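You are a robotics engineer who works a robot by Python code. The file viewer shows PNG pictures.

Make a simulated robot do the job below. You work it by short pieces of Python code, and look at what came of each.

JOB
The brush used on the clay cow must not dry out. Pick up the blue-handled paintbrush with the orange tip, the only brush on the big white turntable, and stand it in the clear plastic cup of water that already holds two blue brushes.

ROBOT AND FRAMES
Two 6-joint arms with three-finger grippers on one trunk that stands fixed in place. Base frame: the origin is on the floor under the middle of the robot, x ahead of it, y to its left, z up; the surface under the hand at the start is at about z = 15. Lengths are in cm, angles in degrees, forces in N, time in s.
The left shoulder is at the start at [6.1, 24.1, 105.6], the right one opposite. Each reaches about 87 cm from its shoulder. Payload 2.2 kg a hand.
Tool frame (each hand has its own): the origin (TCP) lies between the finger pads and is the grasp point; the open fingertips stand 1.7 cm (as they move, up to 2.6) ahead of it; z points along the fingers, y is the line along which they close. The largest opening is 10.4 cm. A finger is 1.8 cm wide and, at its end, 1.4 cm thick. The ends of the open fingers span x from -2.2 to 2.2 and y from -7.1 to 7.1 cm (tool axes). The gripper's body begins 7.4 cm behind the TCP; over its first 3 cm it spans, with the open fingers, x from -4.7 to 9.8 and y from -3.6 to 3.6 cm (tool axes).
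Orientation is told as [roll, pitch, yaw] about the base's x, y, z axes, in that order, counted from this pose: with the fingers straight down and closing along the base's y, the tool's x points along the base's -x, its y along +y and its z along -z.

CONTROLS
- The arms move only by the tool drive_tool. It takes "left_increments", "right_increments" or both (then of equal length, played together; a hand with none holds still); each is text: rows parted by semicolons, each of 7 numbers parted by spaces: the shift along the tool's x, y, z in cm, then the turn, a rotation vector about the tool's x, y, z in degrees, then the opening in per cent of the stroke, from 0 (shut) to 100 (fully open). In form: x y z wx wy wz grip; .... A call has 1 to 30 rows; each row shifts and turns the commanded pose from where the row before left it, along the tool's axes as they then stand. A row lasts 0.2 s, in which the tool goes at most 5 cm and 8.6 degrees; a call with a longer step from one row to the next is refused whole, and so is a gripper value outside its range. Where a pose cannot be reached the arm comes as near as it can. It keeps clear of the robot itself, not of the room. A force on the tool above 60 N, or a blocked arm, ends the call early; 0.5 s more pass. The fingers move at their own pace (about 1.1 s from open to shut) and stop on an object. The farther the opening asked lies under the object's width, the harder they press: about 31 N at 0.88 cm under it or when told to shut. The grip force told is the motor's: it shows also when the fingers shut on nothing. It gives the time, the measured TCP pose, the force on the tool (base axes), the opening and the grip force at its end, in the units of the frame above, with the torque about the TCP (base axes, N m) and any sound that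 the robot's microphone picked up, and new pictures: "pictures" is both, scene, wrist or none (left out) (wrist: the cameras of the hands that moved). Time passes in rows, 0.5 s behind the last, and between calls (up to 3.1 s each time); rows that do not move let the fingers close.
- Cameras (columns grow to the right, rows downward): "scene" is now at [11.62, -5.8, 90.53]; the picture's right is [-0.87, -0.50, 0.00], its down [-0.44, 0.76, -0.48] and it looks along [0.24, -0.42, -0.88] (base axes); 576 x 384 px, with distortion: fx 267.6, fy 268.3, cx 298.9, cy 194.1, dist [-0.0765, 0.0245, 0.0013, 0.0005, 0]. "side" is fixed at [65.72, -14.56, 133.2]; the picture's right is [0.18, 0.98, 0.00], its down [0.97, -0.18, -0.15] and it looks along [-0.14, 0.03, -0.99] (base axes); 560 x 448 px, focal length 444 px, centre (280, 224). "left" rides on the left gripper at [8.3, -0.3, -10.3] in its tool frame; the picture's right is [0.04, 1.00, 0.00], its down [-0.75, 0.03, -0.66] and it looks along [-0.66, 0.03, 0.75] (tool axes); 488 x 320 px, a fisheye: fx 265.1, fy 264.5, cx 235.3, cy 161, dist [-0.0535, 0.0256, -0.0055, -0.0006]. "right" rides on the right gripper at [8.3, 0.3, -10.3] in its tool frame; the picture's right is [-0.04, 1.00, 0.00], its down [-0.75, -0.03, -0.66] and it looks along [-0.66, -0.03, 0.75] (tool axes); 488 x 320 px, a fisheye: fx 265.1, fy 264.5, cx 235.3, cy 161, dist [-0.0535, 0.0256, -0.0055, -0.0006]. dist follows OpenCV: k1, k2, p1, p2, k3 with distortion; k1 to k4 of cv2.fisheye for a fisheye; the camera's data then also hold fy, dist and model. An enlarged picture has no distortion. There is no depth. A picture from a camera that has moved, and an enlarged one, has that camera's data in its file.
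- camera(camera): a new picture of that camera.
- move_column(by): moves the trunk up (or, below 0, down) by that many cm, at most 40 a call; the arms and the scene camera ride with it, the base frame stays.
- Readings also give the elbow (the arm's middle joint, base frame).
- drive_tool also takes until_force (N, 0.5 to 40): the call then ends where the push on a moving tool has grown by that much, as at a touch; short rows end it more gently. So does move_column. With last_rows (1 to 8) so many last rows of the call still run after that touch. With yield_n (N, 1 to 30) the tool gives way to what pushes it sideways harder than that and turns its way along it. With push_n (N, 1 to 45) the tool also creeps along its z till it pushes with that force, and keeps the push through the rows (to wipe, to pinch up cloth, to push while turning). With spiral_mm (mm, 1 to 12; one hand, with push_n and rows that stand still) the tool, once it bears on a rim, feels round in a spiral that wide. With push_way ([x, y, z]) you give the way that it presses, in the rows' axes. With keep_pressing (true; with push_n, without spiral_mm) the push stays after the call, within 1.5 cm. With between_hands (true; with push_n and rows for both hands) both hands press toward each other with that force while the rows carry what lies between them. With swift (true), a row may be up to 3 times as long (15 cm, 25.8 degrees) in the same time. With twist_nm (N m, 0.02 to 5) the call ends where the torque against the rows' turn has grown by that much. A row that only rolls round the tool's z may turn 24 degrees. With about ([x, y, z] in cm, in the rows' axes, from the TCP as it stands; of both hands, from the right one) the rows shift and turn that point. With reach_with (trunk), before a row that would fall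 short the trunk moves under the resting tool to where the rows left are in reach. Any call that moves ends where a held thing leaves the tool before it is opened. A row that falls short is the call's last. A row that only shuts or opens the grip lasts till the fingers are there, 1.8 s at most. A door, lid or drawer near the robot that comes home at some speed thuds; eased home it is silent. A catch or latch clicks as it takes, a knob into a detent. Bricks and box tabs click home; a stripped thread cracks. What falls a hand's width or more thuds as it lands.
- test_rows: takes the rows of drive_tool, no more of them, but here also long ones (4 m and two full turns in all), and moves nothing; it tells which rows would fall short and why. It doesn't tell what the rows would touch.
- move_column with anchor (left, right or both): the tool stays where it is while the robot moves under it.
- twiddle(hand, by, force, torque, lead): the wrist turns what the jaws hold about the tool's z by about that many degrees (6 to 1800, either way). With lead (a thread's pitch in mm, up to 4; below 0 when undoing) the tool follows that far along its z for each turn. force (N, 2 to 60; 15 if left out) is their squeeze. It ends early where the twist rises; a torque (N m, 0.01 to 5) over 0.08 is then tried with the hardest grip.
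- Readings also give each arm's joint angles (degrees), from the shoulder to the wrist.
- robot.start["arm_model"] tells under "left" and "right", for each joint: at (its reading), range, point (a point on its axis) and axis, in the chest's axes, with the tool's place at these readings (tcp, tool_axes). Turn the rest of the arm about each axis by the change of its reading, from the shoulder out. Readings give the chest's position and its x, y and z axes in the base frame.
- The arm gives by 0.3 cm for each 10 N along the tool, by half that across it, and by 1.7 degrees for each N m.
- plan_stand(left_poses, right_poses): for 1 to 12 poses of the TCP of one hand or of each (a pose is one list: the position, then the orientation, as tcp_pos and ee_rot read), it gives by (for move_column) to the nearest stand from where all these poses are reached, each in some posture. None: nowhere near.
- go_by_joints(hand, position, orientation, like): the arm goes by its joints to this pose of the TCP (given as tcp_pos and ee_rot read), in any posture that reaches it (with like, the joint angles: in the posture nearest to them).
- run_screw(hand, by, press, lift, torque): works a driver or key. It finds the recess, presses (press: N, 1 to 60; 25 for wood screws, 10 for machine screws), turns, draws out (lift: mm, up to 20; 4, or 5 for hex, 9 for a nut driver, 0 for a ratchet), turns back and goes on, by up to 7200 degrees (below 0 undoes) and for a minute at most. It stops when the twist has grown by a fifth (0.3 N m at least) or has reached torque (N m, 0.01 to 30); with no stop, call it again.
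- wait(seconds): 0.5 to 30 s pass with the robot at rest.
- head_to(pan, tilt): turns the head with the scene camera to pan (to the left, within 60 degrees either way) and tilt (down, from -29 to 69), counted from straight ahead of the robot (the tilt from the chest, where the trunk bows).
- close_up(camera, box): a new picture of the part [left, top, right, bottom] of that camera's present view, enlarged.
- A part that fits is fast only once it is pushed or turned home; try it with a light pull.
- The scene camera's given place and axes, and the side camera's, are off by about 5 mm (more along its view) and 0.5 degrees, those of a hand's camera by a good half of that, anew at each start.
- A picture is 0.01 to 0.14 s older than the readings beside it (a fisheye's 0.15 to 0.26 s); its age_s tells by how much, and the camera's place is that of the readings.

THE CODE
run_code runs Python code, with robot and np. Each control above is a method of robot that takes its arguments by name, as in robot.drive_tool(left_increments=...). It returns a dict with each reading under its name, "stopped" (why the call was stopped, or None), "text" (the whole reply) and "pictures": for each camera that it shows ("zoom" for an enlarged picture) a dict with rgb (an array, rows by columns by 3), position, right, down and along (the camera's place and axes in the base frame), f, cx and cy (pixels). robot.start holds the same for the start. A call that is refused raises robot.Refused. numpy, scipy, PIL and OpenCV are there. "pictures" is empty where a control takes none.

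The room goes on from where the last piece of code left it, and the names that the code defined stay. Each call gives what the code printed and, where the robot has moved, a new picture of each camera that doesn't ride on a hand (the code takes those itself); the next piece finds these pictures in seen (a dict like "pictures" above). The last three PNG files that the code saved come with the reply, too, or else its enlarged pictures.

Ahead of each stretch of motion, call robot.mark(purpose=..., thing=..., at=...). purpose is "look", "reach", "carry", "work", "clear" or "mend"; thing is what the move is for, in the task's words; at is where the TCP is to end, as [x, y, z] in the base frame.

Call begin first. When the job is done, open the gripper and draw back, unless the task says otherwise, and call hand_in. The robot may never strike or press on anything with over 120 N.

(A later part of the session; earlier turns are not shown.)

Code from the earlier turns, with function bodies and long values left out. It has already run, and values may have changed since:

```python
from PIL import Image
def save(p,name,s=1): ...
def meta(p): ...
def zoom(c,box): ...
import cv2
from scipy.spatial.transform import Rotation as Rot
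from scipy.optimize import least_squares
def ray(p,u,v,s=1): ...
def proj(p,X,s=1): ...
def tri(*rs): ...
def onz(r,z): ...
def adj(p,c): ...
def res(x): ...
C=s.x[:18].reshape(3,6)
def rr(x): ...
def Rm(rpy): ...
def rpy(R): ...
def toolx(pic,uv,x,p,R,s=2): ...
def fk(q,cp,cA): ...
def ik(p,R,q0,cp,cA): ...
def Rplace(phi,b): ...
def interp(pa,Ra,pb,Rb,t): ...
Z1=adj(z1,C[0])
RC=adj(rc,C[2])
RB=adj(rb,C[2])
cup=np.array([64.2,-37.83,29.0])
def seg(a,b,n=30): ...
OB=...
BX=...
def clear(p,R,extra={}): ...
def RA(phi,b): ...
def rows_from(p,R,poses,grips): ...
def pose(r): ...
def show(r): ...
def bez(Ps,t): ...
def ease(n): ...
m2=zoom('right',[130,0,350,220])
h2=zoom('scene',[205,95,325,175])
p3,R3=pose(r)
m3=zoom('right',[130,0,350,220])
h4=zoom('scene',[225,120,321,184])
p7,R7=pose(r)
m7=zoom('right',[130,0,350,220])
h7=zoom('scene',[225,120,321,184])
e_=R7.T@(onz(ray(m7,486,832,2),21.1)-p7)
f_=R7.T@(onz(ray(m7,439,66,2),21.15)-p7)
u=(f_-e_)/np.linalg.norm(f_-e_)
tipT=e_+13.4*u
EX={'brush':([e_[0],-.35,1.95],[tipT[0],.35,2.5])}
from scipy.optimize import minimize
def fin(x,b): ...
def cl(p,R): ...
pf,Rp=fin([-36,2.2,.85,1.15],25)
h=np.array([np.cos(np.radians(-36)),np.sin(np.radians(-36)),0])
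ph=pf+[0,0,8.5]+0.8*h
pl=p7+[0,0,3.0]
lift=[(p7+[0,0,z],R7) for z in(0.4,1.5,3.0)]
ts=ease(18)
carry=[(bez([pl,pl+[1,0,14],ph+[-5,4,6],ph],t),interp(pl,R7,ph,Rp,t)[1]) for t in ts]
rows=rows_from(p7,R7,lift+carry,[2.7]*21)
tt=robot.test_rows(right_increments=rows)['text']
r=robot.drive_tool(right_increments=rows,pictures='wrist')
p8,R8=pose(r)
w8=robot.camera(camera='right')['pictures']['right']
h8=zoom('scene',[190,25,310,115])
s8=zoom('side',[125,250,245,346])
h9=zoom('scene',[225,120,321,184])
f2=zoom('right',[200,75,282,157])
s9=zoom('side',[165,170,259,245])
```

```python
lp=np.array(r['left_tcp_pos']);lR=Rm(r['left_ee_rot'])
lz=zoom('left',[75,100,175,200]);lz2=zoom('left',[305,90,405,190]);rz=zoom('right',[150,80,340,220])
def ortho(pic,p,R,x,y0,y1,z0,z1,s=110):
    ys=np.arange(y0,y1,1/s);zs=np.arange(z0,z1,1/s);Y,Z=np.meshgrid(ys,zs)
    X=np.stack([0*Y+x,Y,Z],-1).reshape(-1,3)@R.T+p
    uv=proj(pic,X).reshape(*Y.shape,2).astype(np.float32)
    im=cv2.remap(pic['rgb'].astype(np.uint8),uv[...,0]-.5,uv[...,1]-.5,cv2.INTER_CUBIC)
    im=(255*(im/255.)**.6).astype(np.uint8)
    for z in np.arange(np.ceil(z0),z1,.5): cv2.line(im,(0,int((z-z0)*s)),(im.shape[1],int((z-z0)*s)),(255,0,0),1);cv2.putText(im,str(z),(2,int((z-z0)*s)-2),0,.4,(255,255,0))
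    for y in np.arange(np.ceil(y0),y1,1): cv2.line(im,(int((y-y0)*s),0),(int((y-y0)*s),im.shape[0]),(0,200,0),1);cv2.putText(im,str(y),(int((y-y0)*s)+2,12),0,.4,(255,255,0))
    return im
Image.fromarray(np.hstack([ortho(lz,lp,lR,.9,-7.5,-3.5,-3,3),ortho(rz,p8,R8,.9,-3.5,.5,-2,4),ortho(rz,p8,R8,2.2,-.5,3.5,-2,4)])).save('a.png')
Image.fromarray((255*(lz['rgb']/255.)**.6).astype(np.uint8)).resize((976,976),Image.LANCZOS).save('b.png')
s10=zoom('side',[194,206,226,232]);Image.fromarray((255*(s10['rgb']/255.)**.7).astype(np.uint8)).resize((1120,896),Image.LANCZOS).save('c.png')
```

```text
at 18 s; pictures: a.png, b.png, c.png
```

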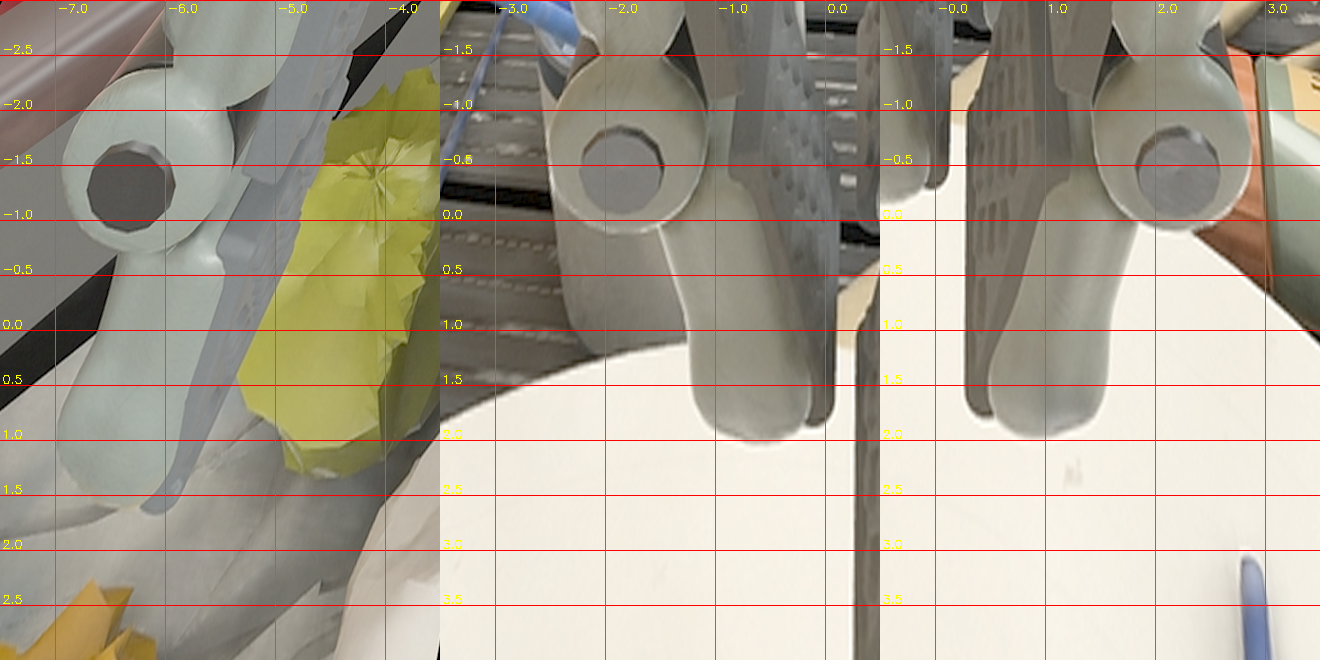

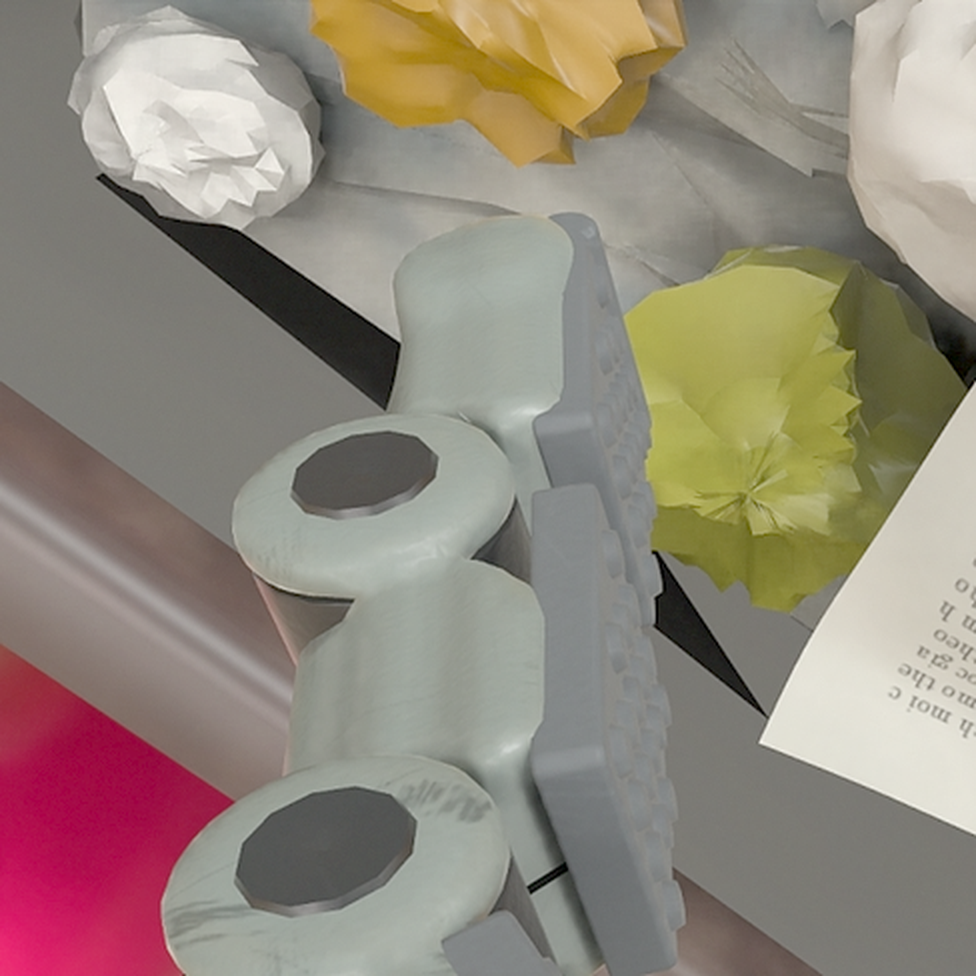

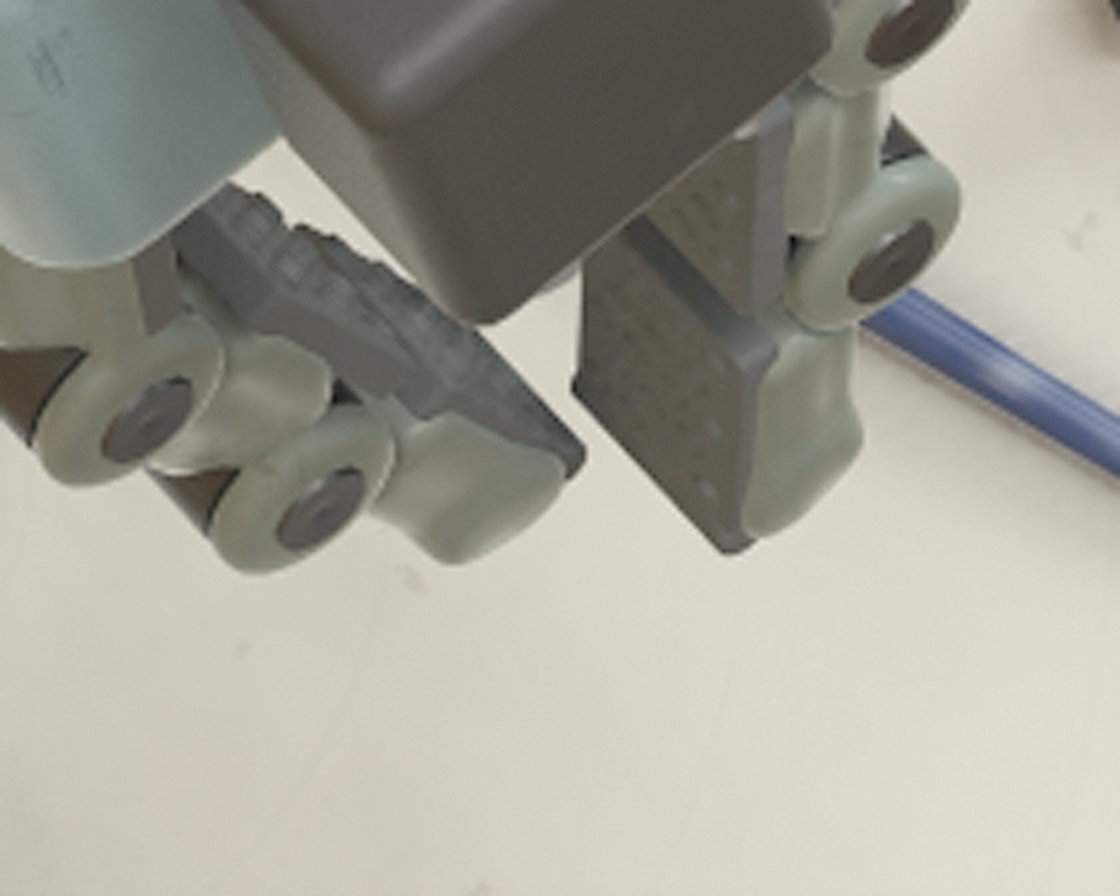

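```python
def spot(pic,u,v,w=7):
    g=pic['rgb'].astype(float).mean(2);u,v=int(u/2),int(v/2);pt=g[v-w:v+w+1,u-w:u+w+1]
    yy,xx=np.mgrid[-w:w+1,-w:w+1];m=(abs(xx)==w)|(abs(yy)==w)
    c=np.linalg.lstsq(np.c_[xx[m],yy[m],np.ones(m.sum())],pt[m],rcond=None)[0]
    dk=(c[0]*xx+c[1]*yy+c[2])-pt;dk=np.maximum(dk-0.3*dk.max(),0)
    return (u+.5+(dk*xx).sum()/dk.sum())*2,(v+.5+(dk*yy).sum()/dk.sum())*2
pairs=[((191,93),(848,473)),((771,119),(834,693)),((530,146),(824,599)),((232,389),(711,472)),((622,543),(612,647))]
zt=20.88
A=np.array([R3.T@(onz(ray(m3,*spot(m3,*a,11),2),zt)-p3) for a,b_ in pairs]);B=np.array([R3.T@(onz(ray(h2,*spot(h2,*b_,5),2),zt)-p3) for a,b_ in pairs])
print(A,(A-B))
co=np.linalg.lstsq(np.c_[B[:,:2],np.ones(5)],(A-B)[:,1],rcond=None)[0]
def cen(vals):
    bg=np.median(np.r_[vals[:3],vals[-3:]]);w=np.clip((vals-bg)/(np.sort(vals)[-3]-bg)*2,0,1);w[w<.3]=0
    return (w*np.arange(len(w))).sum()/w.sum()+.5
bl=lambda a:(a[...,2].astype(float)-a[...,0])
cm=[(215+cen(bl(m3['rgb'][v,215:265])),v+.5) for v in range(30,350,20)]
L=np.array([R3.T@(onz(ray(m3,*a),21.15)-p3) for a in cm]);ly=np.polyfit(L[:,0],L[:,1],1)
pts=[(u+.5,268+cen(bl(h2['rgb'][268:300,u]))) for u in range(244,430,20)]+[(498.5,270+cen(-bl(h2['rgb'][270:294,498])))]
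for a in pts:
    o,d_=ray(h2,*a);o=R3.T@(o-p3);d_=R3.T@d_;X=R3.T@(onz(ray(h2,*a),zt)-p3)
    y=X[1]+co@[X[0],X[1],1];hgt=(np.polyval(ly,X[0])-y)/(-d_[1]/d_[2]);print(round(X[0]+1.95,1),round(hgt,2),end=' | ')
print();print(meta(rz),p8+R8@[8.3,.3,-10.3])
```

```text
[[ 6.86 -2.78  2.54]
 [ 6.35  3.93  2.52]
 [ 6.16  1.14  2.53]
 [ 3.43 -2.99  2.53]
 [ 0.62  2.83  2.52]] [[-0.14  0.03 -0.  ]
 [-0.13  0.15 -0.  ]
 [-0.16  0.15 -0.  ]
 [-0.19  0.02 -0.  ]
 [-0.54  0.53 -0.  ]]
0.1 -0.28 | 1.1 -0.22 | 2.1 -0.14 | 3.1 -0.09 | 4.0 -0.01 | 5.0 0.09 | 6.0 0.22 | 6.9 0.3 | 7.9 0.39 | 8.9 0.47 | 12.5 1.04 | 
{'position': array([ 36.98, -32.16,  41.88]), 'right': array([-0.49,  0.86, -0.13]), 'down': array([0.48, 0.38, 0.79]), 'along': array([ 0.73,  0.33, -0.6 ]), 'f': 620.5, 'cx': 216.0, 'cy': 273.8, 'age_s': 0.256} [ 36.92 -32.2   41.86]
at 18 s; pictures: none, as the robot has not moved
```

```python
sp=[(248,41),(698,37),(510,68),(283,287),(595,402),(421,590),(894,66)]
A=[];B=[]
for a in sp:
    X=onz(ray(m2,*spot(m2,*a,9),2),zt);uv=proj(h2,X+R3@[.15,-.08,0],2)[0];uv2=spot(h2,*spot(h2,*uv,6),5)
    A.append(R3.T@(X-p3));B.append(R3.T@(onz(ray(h2,*uv2,2),zt)-p3));print(uv,np.array(uv2),A[-1],A[-1]-B[-1])
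A=np.array(A);B=np.array(B)
co=np.linalg.lstsq(np.c_[B[:,:2],np.ones(len(B))],(A-B)[:,1],rcond=None)[0]
cm=[(210+cen(bl(m2['rgb'][v,210:256])),v+.5) for v in range(5,280,20)]
L=np.array([R3.T@(onz(ray(m2,*a),21.15)-p3) for a in cm]);ly=np.polyfit(L[:,0],L[:,1],1)
for a in pts:
    o,d_=ray(h2,*a);d_=R3.T@d_;X=R3.T@(onz(ray(h2,*a),zt)-p3)
    y=X[1]+co@[X[0],X[1],1];hgt=(np.polyval(ly,X[0])-y)/(-d_[1]/d_[2]);print(round(X[0]+1.95,1),round(hgt,2),end=' | ')
E=[onz(ray(RB,*a,2),zt) for a in[(400,63),(600,103),(800,247),(918,540),(890,740),(700,975),(150,105)]]+[onz(ray(RC,*a,2),zt) for a in[(520,244),(800,183),(250,198),(50,58),(950,78)]]+[onz(ray(Z1,*a),zt) for a in [(117,168),(250,301)]]
E=np.array(E);ft=least_squares(lambda x:np.linalg.norm(E[:,:2]-x[:2],axis=1)-x[2],[45,-34,14]);print('\n',ft.x,ft.fun)
TC,TR=ft.x[:2],ft.x[2]
off=R3@np.r_[(A-B).mean(0)[:2],0]
be=onz(ray(h9,336,440,2),21.1)+off;bt=onz(ray(h9,1025,395,2),21.2)+off;print(be,bt,np.linalg.norm(be-bt))
```

```text
[840.16 468.09] [848.33 473.7 ] [ 6.65 -2.91  2.54] [-0.35 -0.1  -0.  ]
[832.03 685.3 ] [833.54 693.46] [6.3  3.63 2.52] [-0.18 -0.15 -0.  ]
[820.   592.63] [822.84 597.47] [6.07 0.91 2.53] [-0.22 -0.07 -0.  ]
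[706.36 467.95] [712.81 470.97] [ 3.32 -3.04  2.53] [-0.31 -0.02 -0.  ]
[609.02 645.11] [609.46 648.32] [1.   2.28 2.52] [-0.16 -0.01 -0.  ]
[457.64 523.76] [456.43 529.03] [-2.8  -1.51  2.52] [-0.13 -0.08 -0.  ]
Traceback (most recent call last):
  File "code23", line 5, in <module>
    X=onz(ray(m2,*spot(m2,*a,9),2),zt);uv=proj(h2,X+R3@[.15,-.08,0],2)[0];uv2=spot(h2,*spot(h2,*uv,6),5)
                                                                                       ~~~~^^^^^^^^^^
  File "code22", line 5, in spot
    c=np.linalg.lstsq(np.c_[xx[m],yy[m],np.ones(m.sum())],pt[m],rcond=None)[0]
                                                          ~~^^^
IndexError: boolean index did not match indexed array along axis 0; size of axis is 0 but size of corresponding boolean axis is 13
at 18 s; pictures: none, as the robot has not moved
```

```python
A=np.array(A);B=np.array(B)
co=np.linalg.lstsq(np.c_[B[:,:2],np.ones(len(B))],(A-B)[:,1],rcond=None)[0]
cm=[(210+cen(bl(m2['rgb'][v,210:256])),v+.5) for v in range(5,280,20)]
L=np.array([R3.T@(onz(ray(m2,*a),21.15)-p3) for a in cm]);ly=np.polyfit(L[:,0],L[:,1],1)
for a in pts:
    o,d_=ray(h2,*a);d_=R3.T@d_;X=R3.T@(onz(ray(h2,*a),zt)-p3)
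    y=X[1]+co@[X[0],X[1],1];hgt=(np.polyval(ly,X[0])-y)/(-d_[1]/d_[2]);print(round(X[0]+1.95,1),round(hgt,2),end=' | ')
E=[onz(ray(RB,*a,2),zt) for a in[(400,63),(600,103),(800,247),(918,540),(890,740),(700,975),(150,105)]]+[onz(ray(RC,*a,2),zt) for a in[(520,244),(800,183),(250,198),(50,58),(950,78)]]+[onz(ray(Z1,*a),zt) for a in [(117,168),(250,301)]]
E=np.array(E);ft=least_squares(lambda x:np.linalg.norm(E[:,:2]-x[:2],axis=1)-x[2],[45,-34,14]);print('\n',ft.x,ft.fun)
TC,TR=ft.x[:2],ft.x[2]
off=R3@np.r_[(A-B).mean(0)[:2],0]
be=onz(ray(h9,336,440,2),21.1)+off;bt=onz(ray(h9,1025,395,2),21.2)+off;print(be,bt,np.linalg.norm(be-bt))
Image.fromarray(np.hstack([ortho(m7,p7,R7,.85,-3,1,-1,4,130),ortho(m7,p7,R7,2.15,-1,3,-1,4,130)])).save('a.png')
def crop(p,b,s): return np.array(Image.fromarray((255*(p['rgb']/255.)**.6).astype(np.uint8)).crop(b).resize(((b[2]-b[0])*s,(b[3]-b[1])*s),Image.LANCZOS))
Image.fromarray(np.vstack([crop(h4,(140,170,420,250),4),crop(h7,(140,170,420,250),4),crop(h9,(140,170,420,250),4)])).save('b.png')
```

```text
0.1 0.38 | 1.1 0.34 | 2.1 0.31 | 3.1 0.25 | 4.0 0.22 | 5.0 0.22 | 6.0 0.23 | 6.9 0.2 | 7.9 0.18 | 8.9 0.16 | 12.5 0.32 | 
 [ 45.27 -35.05  14.56] [ 0.05  0.11 -0.02 -0.18  0.    0.12 -0.04 -0.13  0.11  0.09  0.1   0.02
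 -0.09 -0.13]
[ 47.73 -23.5   21.1 ] [ 38.99 -33.4   21.2 ] 13.206607625027036
at 18 s; pictures: a.png, b.png
```

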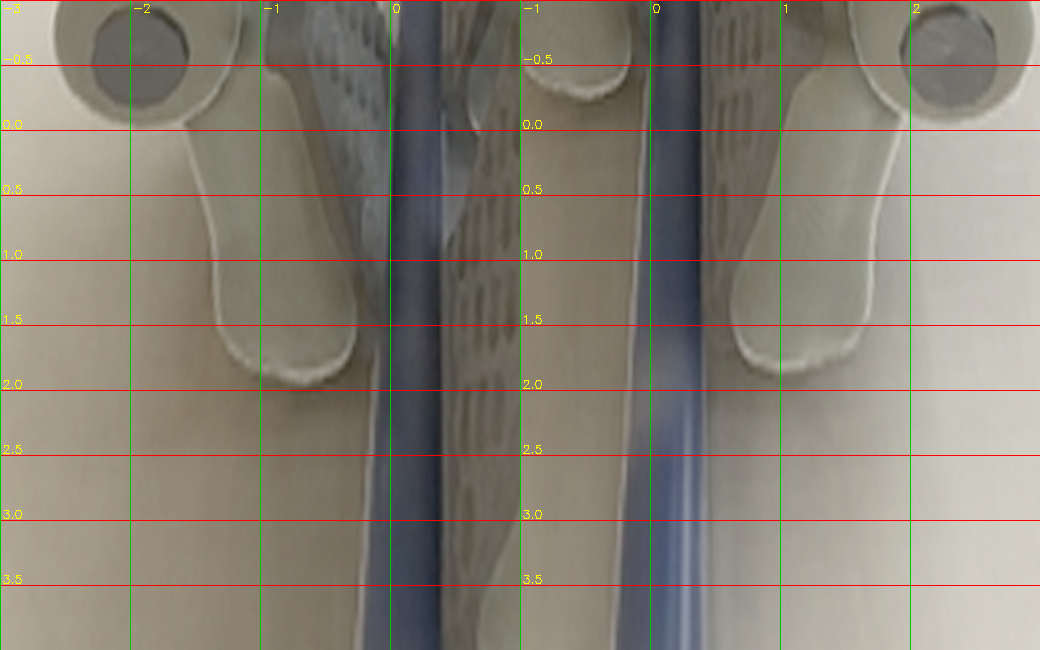

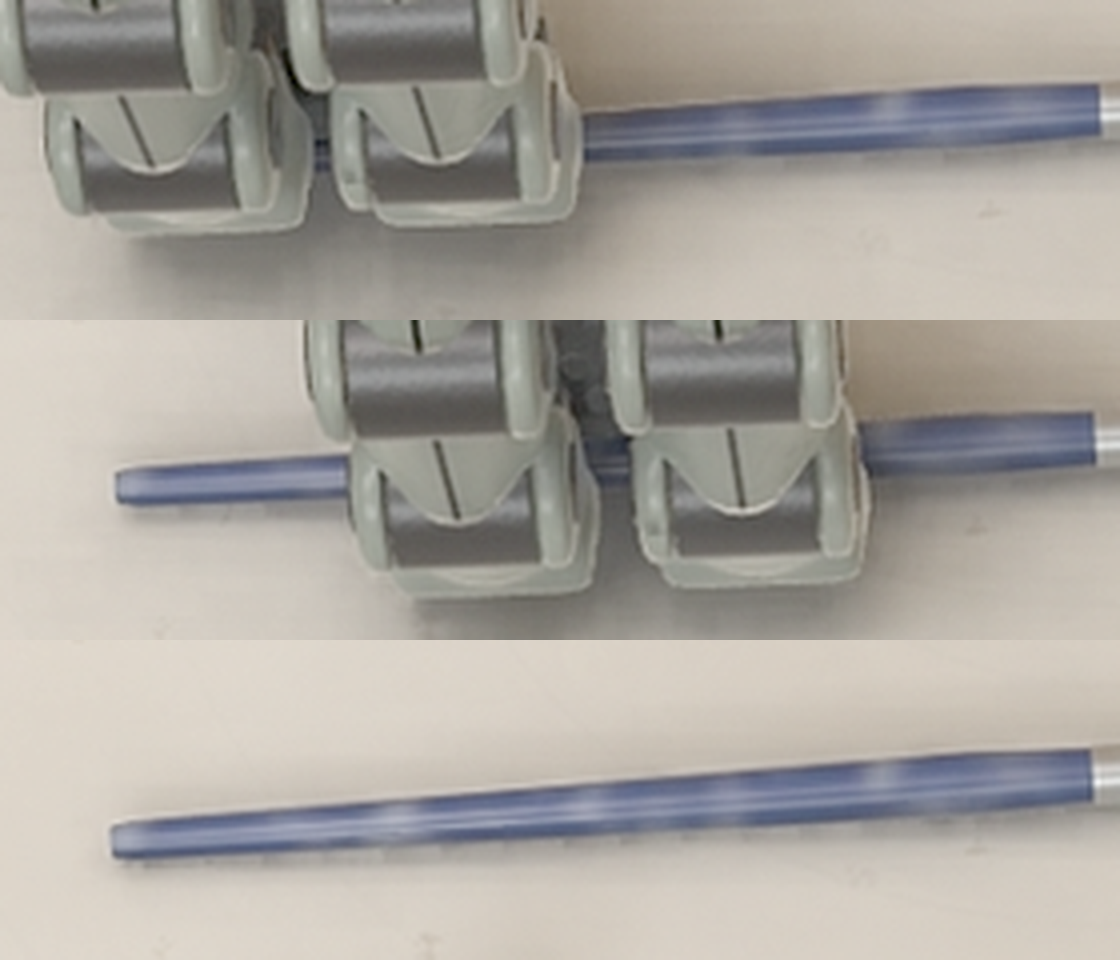

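```python
dE=onz(ray(h9,336,440,2),21.15)-onz(ray(h7,338,423,2),21.15);dT=onz(ray(h9,1025,395,2),21.15)-onz(ray(h7,1026,389,2),21.15)
e7=onz(ray(h7,338,423,2),21.15);t7=onz(ray(h7,1026,389,2),21.15);print('scene view of brush in tool',R7.T@(e7-p7),R7.T@(t7-p7))
e7T=R7.T@(e7-p7);t7T=R7.T@(t7-p7);y0=np.interp(0,[e7T[0],t7T[0]],[e7T[1],t7T[1]])
offS=-y0*R7[:,1]
be=e7+dE+offS;bt=t7+dT+offS;d=(bt-be)/np.linalg.norm(bt-be);yaw=np.degrees(np.arctan2(-d[1],-d[0]));print(be,bt,yaw)
cap=[onz(ray(h9,*a,2),21.45)+offS for a in[(535,553),(430,672)]];print('cap rel',[c[:2]-TC for c in cap])
S9=adj(s9,C[0]);print('cap rel side',[onz(ray(S9,*a,2),21.45)[:2]-TC for a in[(738,408),(884,360)]], onz(ray(S9,816,627,2),21.15))
g3=be+3.1*d;g3[2]=23.36;print(g3,g3[:2]-TC)
def Rt(yaw,a): return Rm([0,0,yaw])@Rot.from_rotvec([0,np.radians(a),0]).as_matrix()
Rg3=Rt(yaw,0.8);print(Rg3)
robot.mark(purpose='mend',thing='blue-handled paintbrush with the orange tip',at=[float(v) for v in g3])
hov=g3+[0,0,0.9]
ts=ease(8)
poses=[(bez([p8,hov+[0,0,3],hov],t),interp(p8,R8,hov,Rg3,min(1,t*1.2))[1]) for t in ts]
r=robot.drive_tool(right_increments=rows_from(p8,R8,poses,[16]*8));show(r)
p10,R10=pose(r)
m10=zoom('right',[130,0,350,220]);h10=zoom('scene',[215,120,311,184])
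save(m10,'a.png',2);save(h10,'b.png',2)
```

```text
scene view of brush in tool [-4.93  0.1   2.15] [ 8.27 -0.13  2.2 ]
[ 47.5  -23.61  21.15] [ 38.82 -33.56  21.15] 48.901968196570586
cap rel [array([-2.58, 10.68]), array([-3.14, 13.79])]
cap rel side [array([-2.35, 10.59]), array([-2.83, 13.83])] [ 47.84 -23.6   21.15]
[ 45.46 -25.94  23.36] [0.19 9.11]
[[-0.66 -0.75 -0.01]
 [-0.75  0.66 -0.01]
 [ 0.01  0.   -1.  ]]
{'stopped': None, 't': 19.5, 'right_tcp_pos': [45.4, -25.89, 24.3], 'right_ee_rot': [0.0, 0.7, 49.0], 'right_ft_force': [0.1, -0.5, 0.0], 'right_moment': [0.01, -0.01, 0.02], 'right_opening': 1.69, 'right_gripper_force': 0.0, 'right_joint angles': [21.8, 2.4, 0.0, 87.4, 1.8, -86.3, -49.1], 'right_elbow': [14.15, -25.73, 50.78], "right joints allow a turn about the tool's z of": [220.0, -120.0], 'chest position': [10.33, 0.1, 86.02]}
at 20 s; pictures: scene, side, a.png, b.png
```

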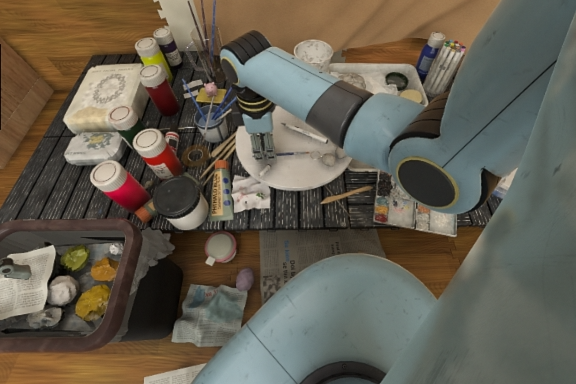

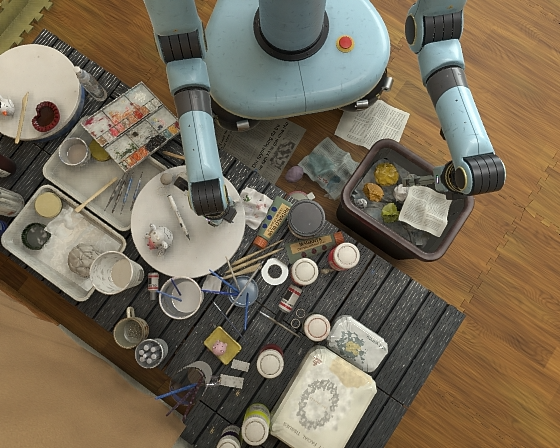

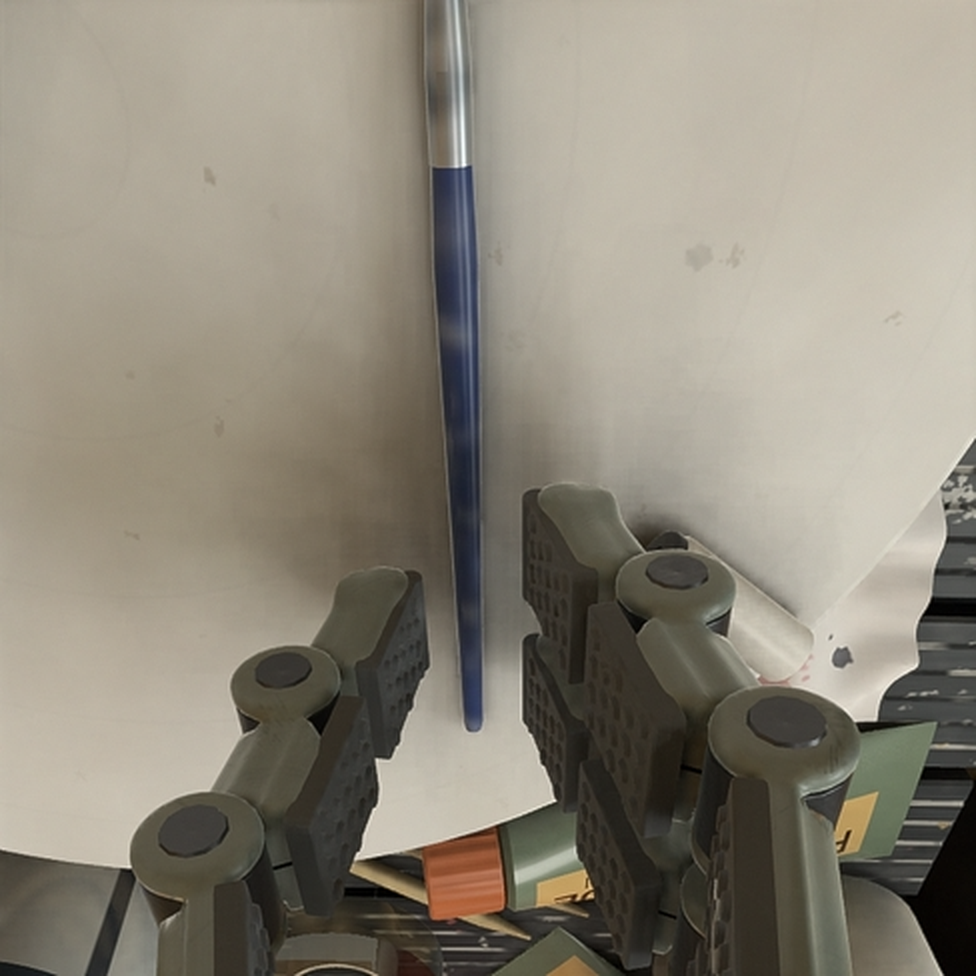

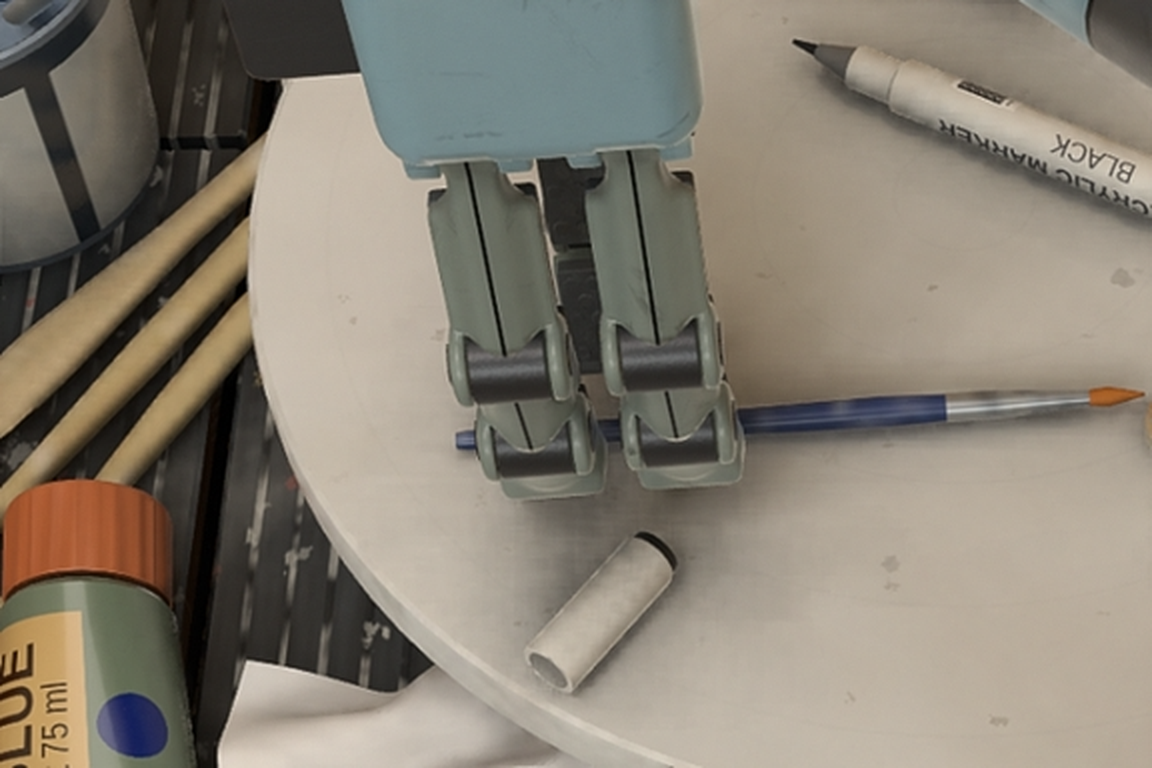

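```python
rows='0 -0.05 0.35 0 0 0 16; 0 -0.03 0.25 0 0 0 16; '+'; '.join(['0 0 0.1 0 0 0 16']*8)
r=robot.drive_tool(right_increments=rows,until_force=2.0);show(r)
p11,R11=pose(r)
assert abs(p11[2]-23.4)<0.15
r=robot.drive_tool(right_increments='0 0 0 0 0 0 3.6');show(r)
p11,R11=pose(r)
m11=zoom('right',[130,0,350,220]);h11=zoom('scene',[215,120,311,184])
save(m11,'a.png',2);save(h11,'b.png',2)
```

```text
{'stopped': "stopped in row 8 (right hand): the force on the tool changed by as much as was asked; the commanded pose now lies on the row's line, as far along as the tool got", 't': 21.6, 'right_tcp_pos': [45.46, -26.03, 23.32], 'right_ee_rot': [0.1, 0.7, 49.0], 'right_ft_force': [0.3, 0.0, 1.5], 'right_moment': [0.02, -0.01, -0.01], 'right_opening': 1.69, 'right_gripper_force': 0.1, 'right_joint angles': [22.2, 2.4, 0.0, 85.4, 1.8, -84.7, -49.1], 'right_elbow': [14.54, -25.27, 50.84], "right joints allow a turn about the tool's z of": [220.0, -120.0], 'chest position': [10.32, 0.1, 86.03]}
{'stopped': None, 't': 22.1, 'right_tcp_pos': [45.49, -26.01, 23.33], 'right_ee_rot': [0.1, 0.7, 49.0], 'right_ft_force': [-0.8, 1.3, 2.1], 'right_mean force': [-0.1, 0.5, 1.43], 'right_moment': [0.04, 0.01, 0.0], 'right_opening': 0.45, 'right_gripper_force': 5.5, 'right_joint angles': [22.2, 2.4, 0.0, 85.4, 1.9, -84.6, -49.1], 'right_elbow': [14.54, -25.27, 50.84], "right joints allow a turn about the tool's z of": [220.0, -120.0], 'chest position': [10.32, 0.11, 86.03]}
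at 22 s; pictures: scene, side, a.png, b.png
```

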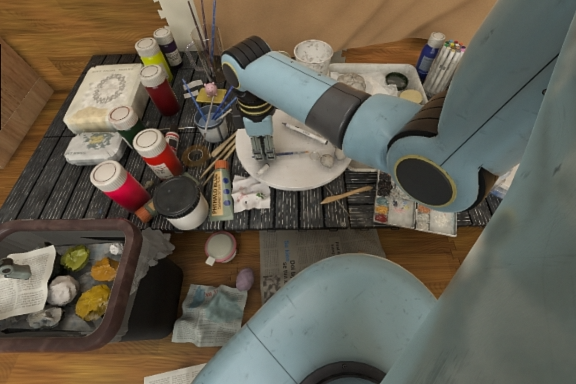

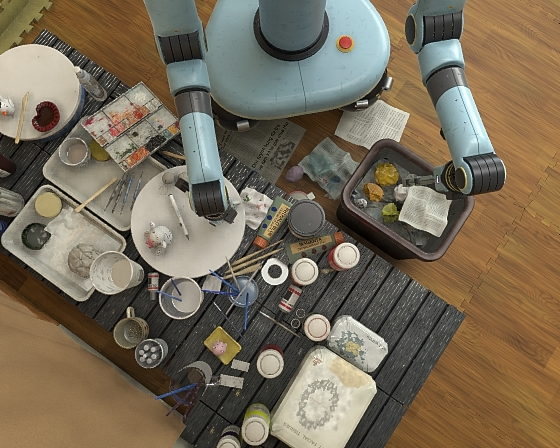

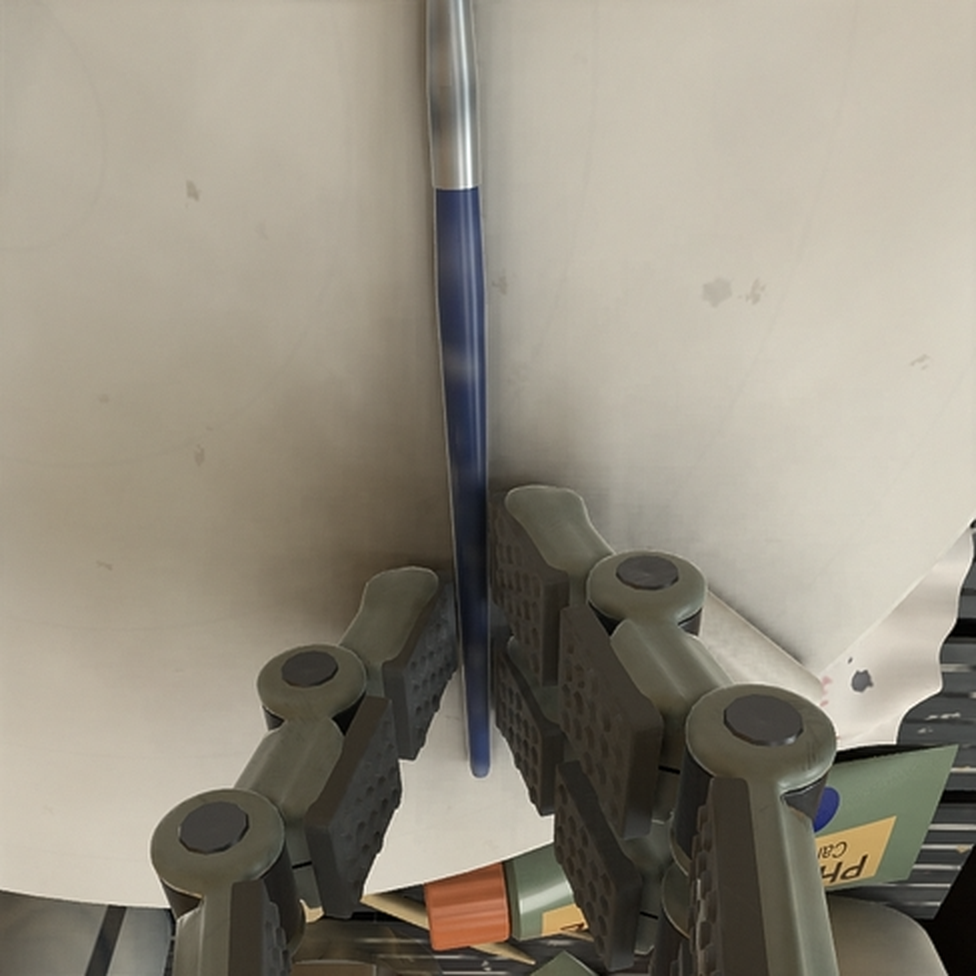

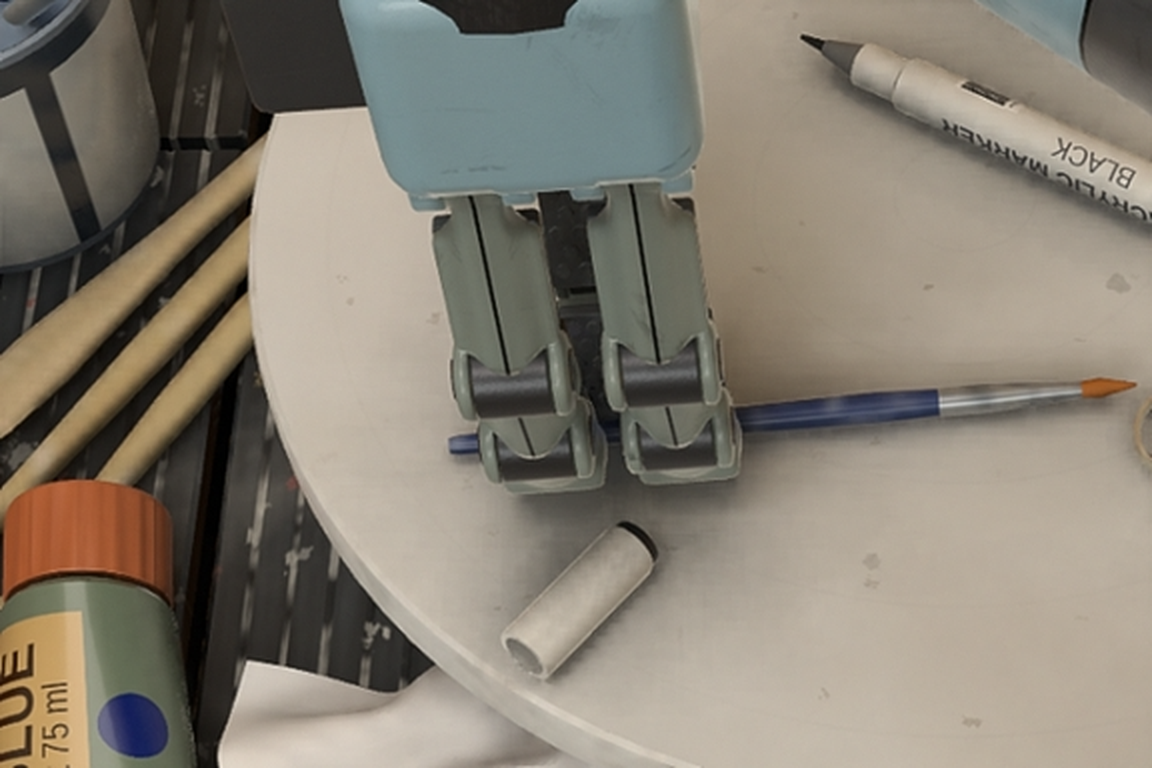

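```python
az=np.radians(84);gD=np.r_[TC+15.0*np.array([np.cos(az),np.sin(az)]),p11[2]]
robot.mark(purpose='mend',thing='slide the paintbrush handle over the turntable edge for a deeper grip',at=[float(v) for v in gD])
Rz=lambda a:Rot.from_euler('z',a,degrees=True).as_matrix()
Rc=Rt(49.0,0.78)
ts=ease(8);mid=np.r_[TC+[1.3,12.0],p11[2]]
poses=[(bez([p11,p11+[0.8,1.0,0],mid],t),Rz(35*t)@Rc) for t in ts]
r=robot.drive_tool(right_increments=rows_from(p11,Rc,poses,[3.6]*8));show(r)
p12,R12=pose(r)
m12=zoom('right',[130,0,350,220]);h12=zoom('scene',[215,130,311,194])
save(m12,'a.png',2);save(h12,'b.png',2)
```

```text
{'stopped': 'stopped in row 7 (right hand): the held thing left the tool; the commanded pose is now the measured one', 't': 24.2, 'right_tcp_pos': [46.59, -23.72, 23.57], 'right_ee_rot': [-0.1, 1.1, 78.3], 'right_ft_force': [-0.2, -0.7, 4.0], 'right_moment': [-0.04, -0.05, 0.01], 'right_opening': 0.35, 'right_gripper_force': 0.1, 'right_joint angles': [23.6, -1.1, 0.0, 84.4, -2.2, -84.7, -78.0], 'right_elbow': [15.43, -23.53, 50.88], "right joints allow a turn about the tool's z of": [250.0, -90.0], 'chest position': [10.32, 0.11, 86.02]}
at 24 s; pictures: scene, side, a.png, b.png
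```

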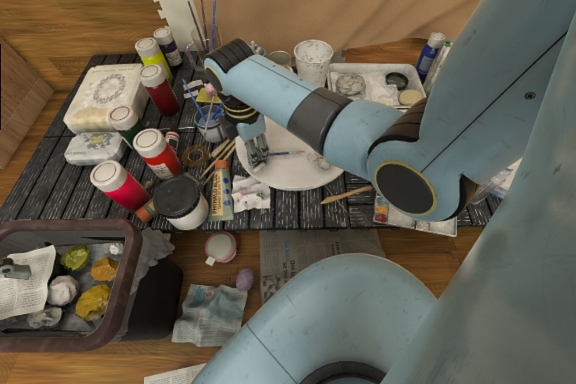

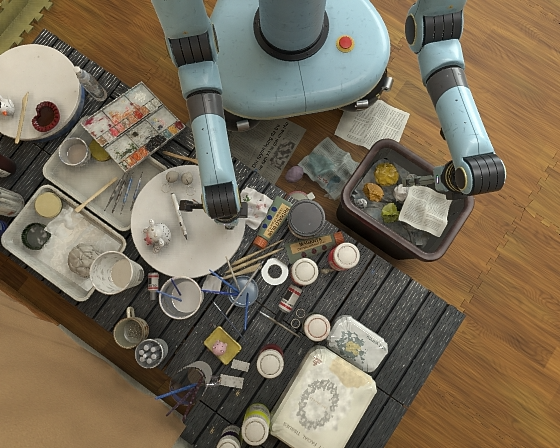

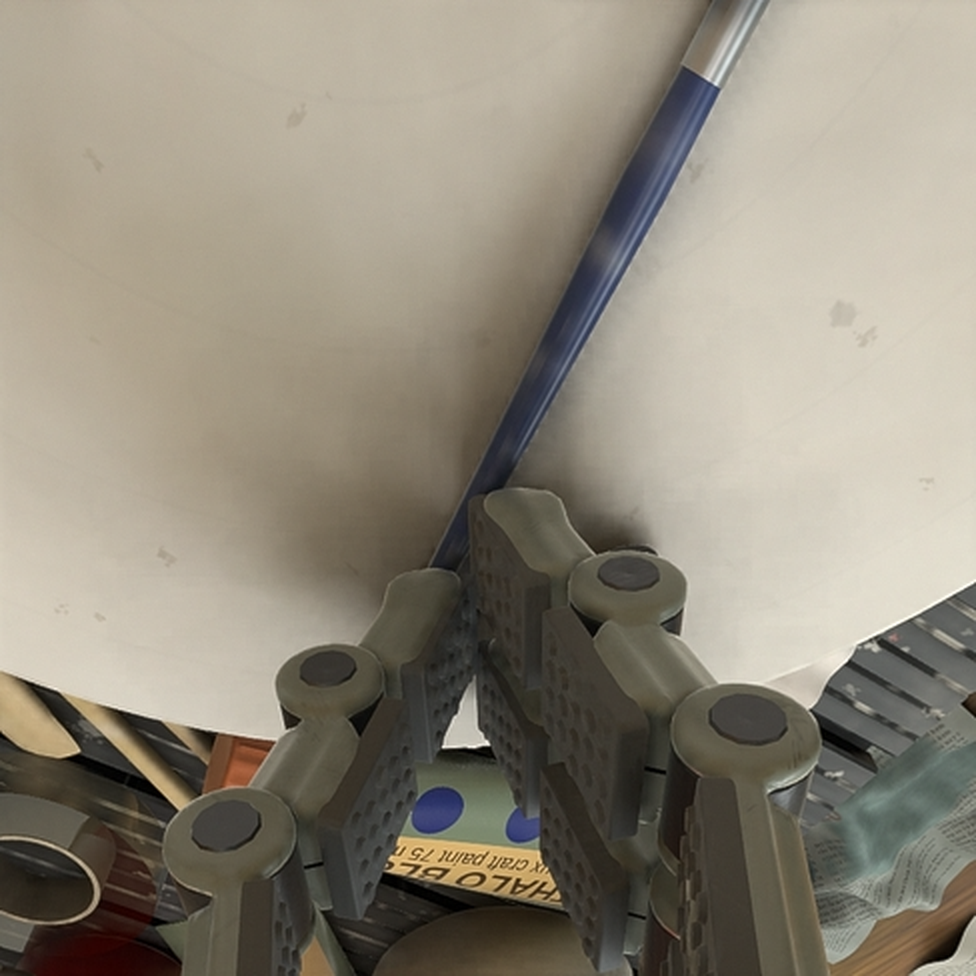

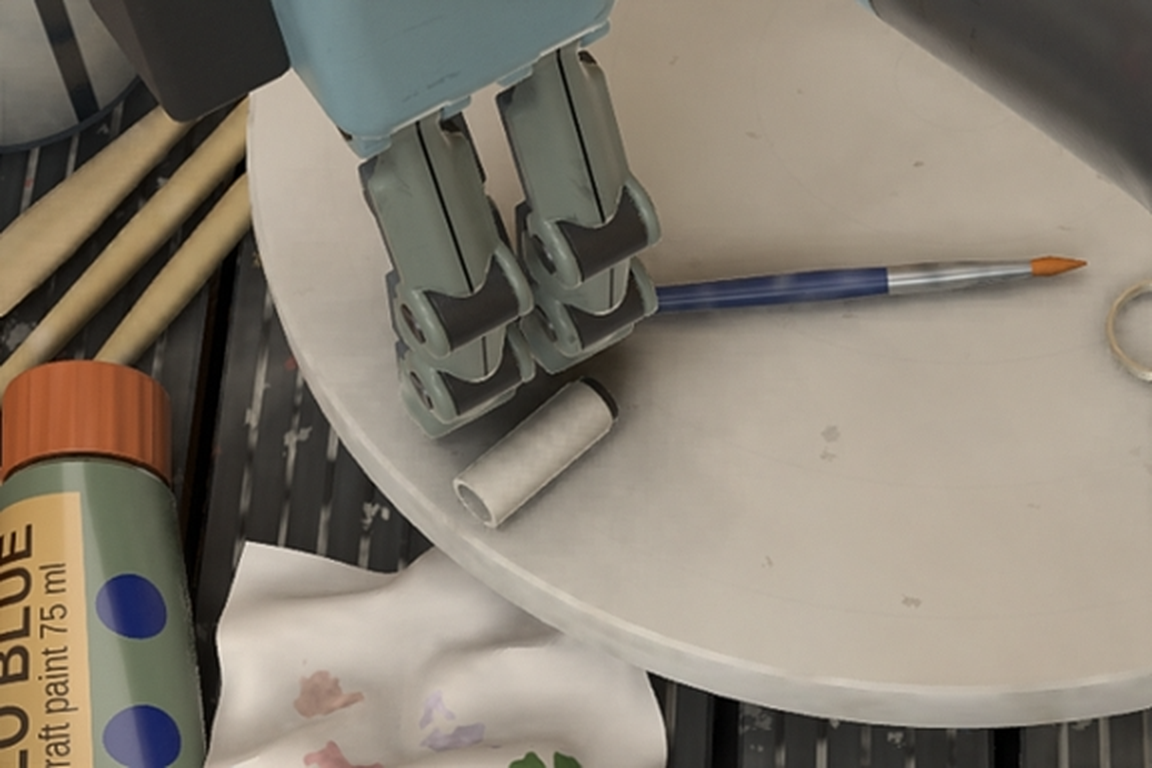

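```python
bt=onz(ray(h12,1086,264,2),21.15)+offS;bm=onz(ray(h12,660,299,2),21.15)+offS
d=(bt-bm)/np.linalg.norm(bt-bm);be=bt-13.2*d;yaw=np.degrees(np.arctan2(-d[1],-d[0]));print(be,bt,yaw)
cap=[onz(ray(h12,*a,2),21.45)+offS for a in[(598,399),(477,503)]];print('cap rel',[c[:2]-TC for c in cap])
g4=be+8.1*d;g4[2]=23.33;print(g4,g4[:2]-TC)
Rg4=Rt(yaw,-0.1)@Rot.from_rotvec([np.radians(-0.4),0,0]).as_matrix()
print('thumb dz',(Rg4@[0,-1.6,0])[2],'cap in tool',[Rg4.T@(c-g4) for c in cap])
robot.mark(purpose='mend',thing='blue-handled paintbrush with the orange tip',at=[float(v) for v in g4])
hov=g4+[0,0,0.9]
ts=ease(7);up=p12+[0,0,0.9]
poses=[(up,R12)]+[(bez([up,up+[-.5,-1.5,1.3],hov+[0,0,1.5],hov],t),interp(p12,R12,hov,Rg4,t)[1]) for t in ts]
r=robot.drive_tool(right_increments=rows_from(p12,R12,poses,[3.6]*3+[14]*5));show(r)
p13,R13=pose(r)
m13=zoom('right',[130,0,350,220]);h13=zoom('scene',[215,120,311,184])
save(m13,'a.png',2);save(h13,'b.png',2)
```

```text
[ 48.31 -22.84  21.15] [ 39.84 -32.97  21.15] 50.112910804497105
cap rel [array([-1.23, 10.89]), array([-1.36, 14.  ])]
[ 43.11 -29.05  23.33] [-2.16  6.  ]
thumb dz -0.011169999463834812 cap in tool [array([-4.35,  2.41,  1.9 ]), array([-6.65,  4.51,  1.92])]
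{'stopped': None, 't': 26.0, 'right_tcp_pos': [43.0, -29.08, 24.02], 'right_ee_rot': [0.2, -0.3, 49.9], 'right_ft_force': [-0.7, -0.3, 0.5], 'right_moment': [-0.02, 0.02, -0.01], 'right_opening': 1.47, 'right_gripper_force': 0.0, 'right_joint angles': [17.5, 7.8, 0.0, 91.2, 8.0, -85.3, -49.9], 'right_elbow': [11.76, -28.93, 51.05], "right joints allow a turn about the tool's z of": [220.0, -120.0], 'chest position': [10.33, 0.09, 86.02]}
at 26 s; pictures: scene, side, a.png, b.png
```

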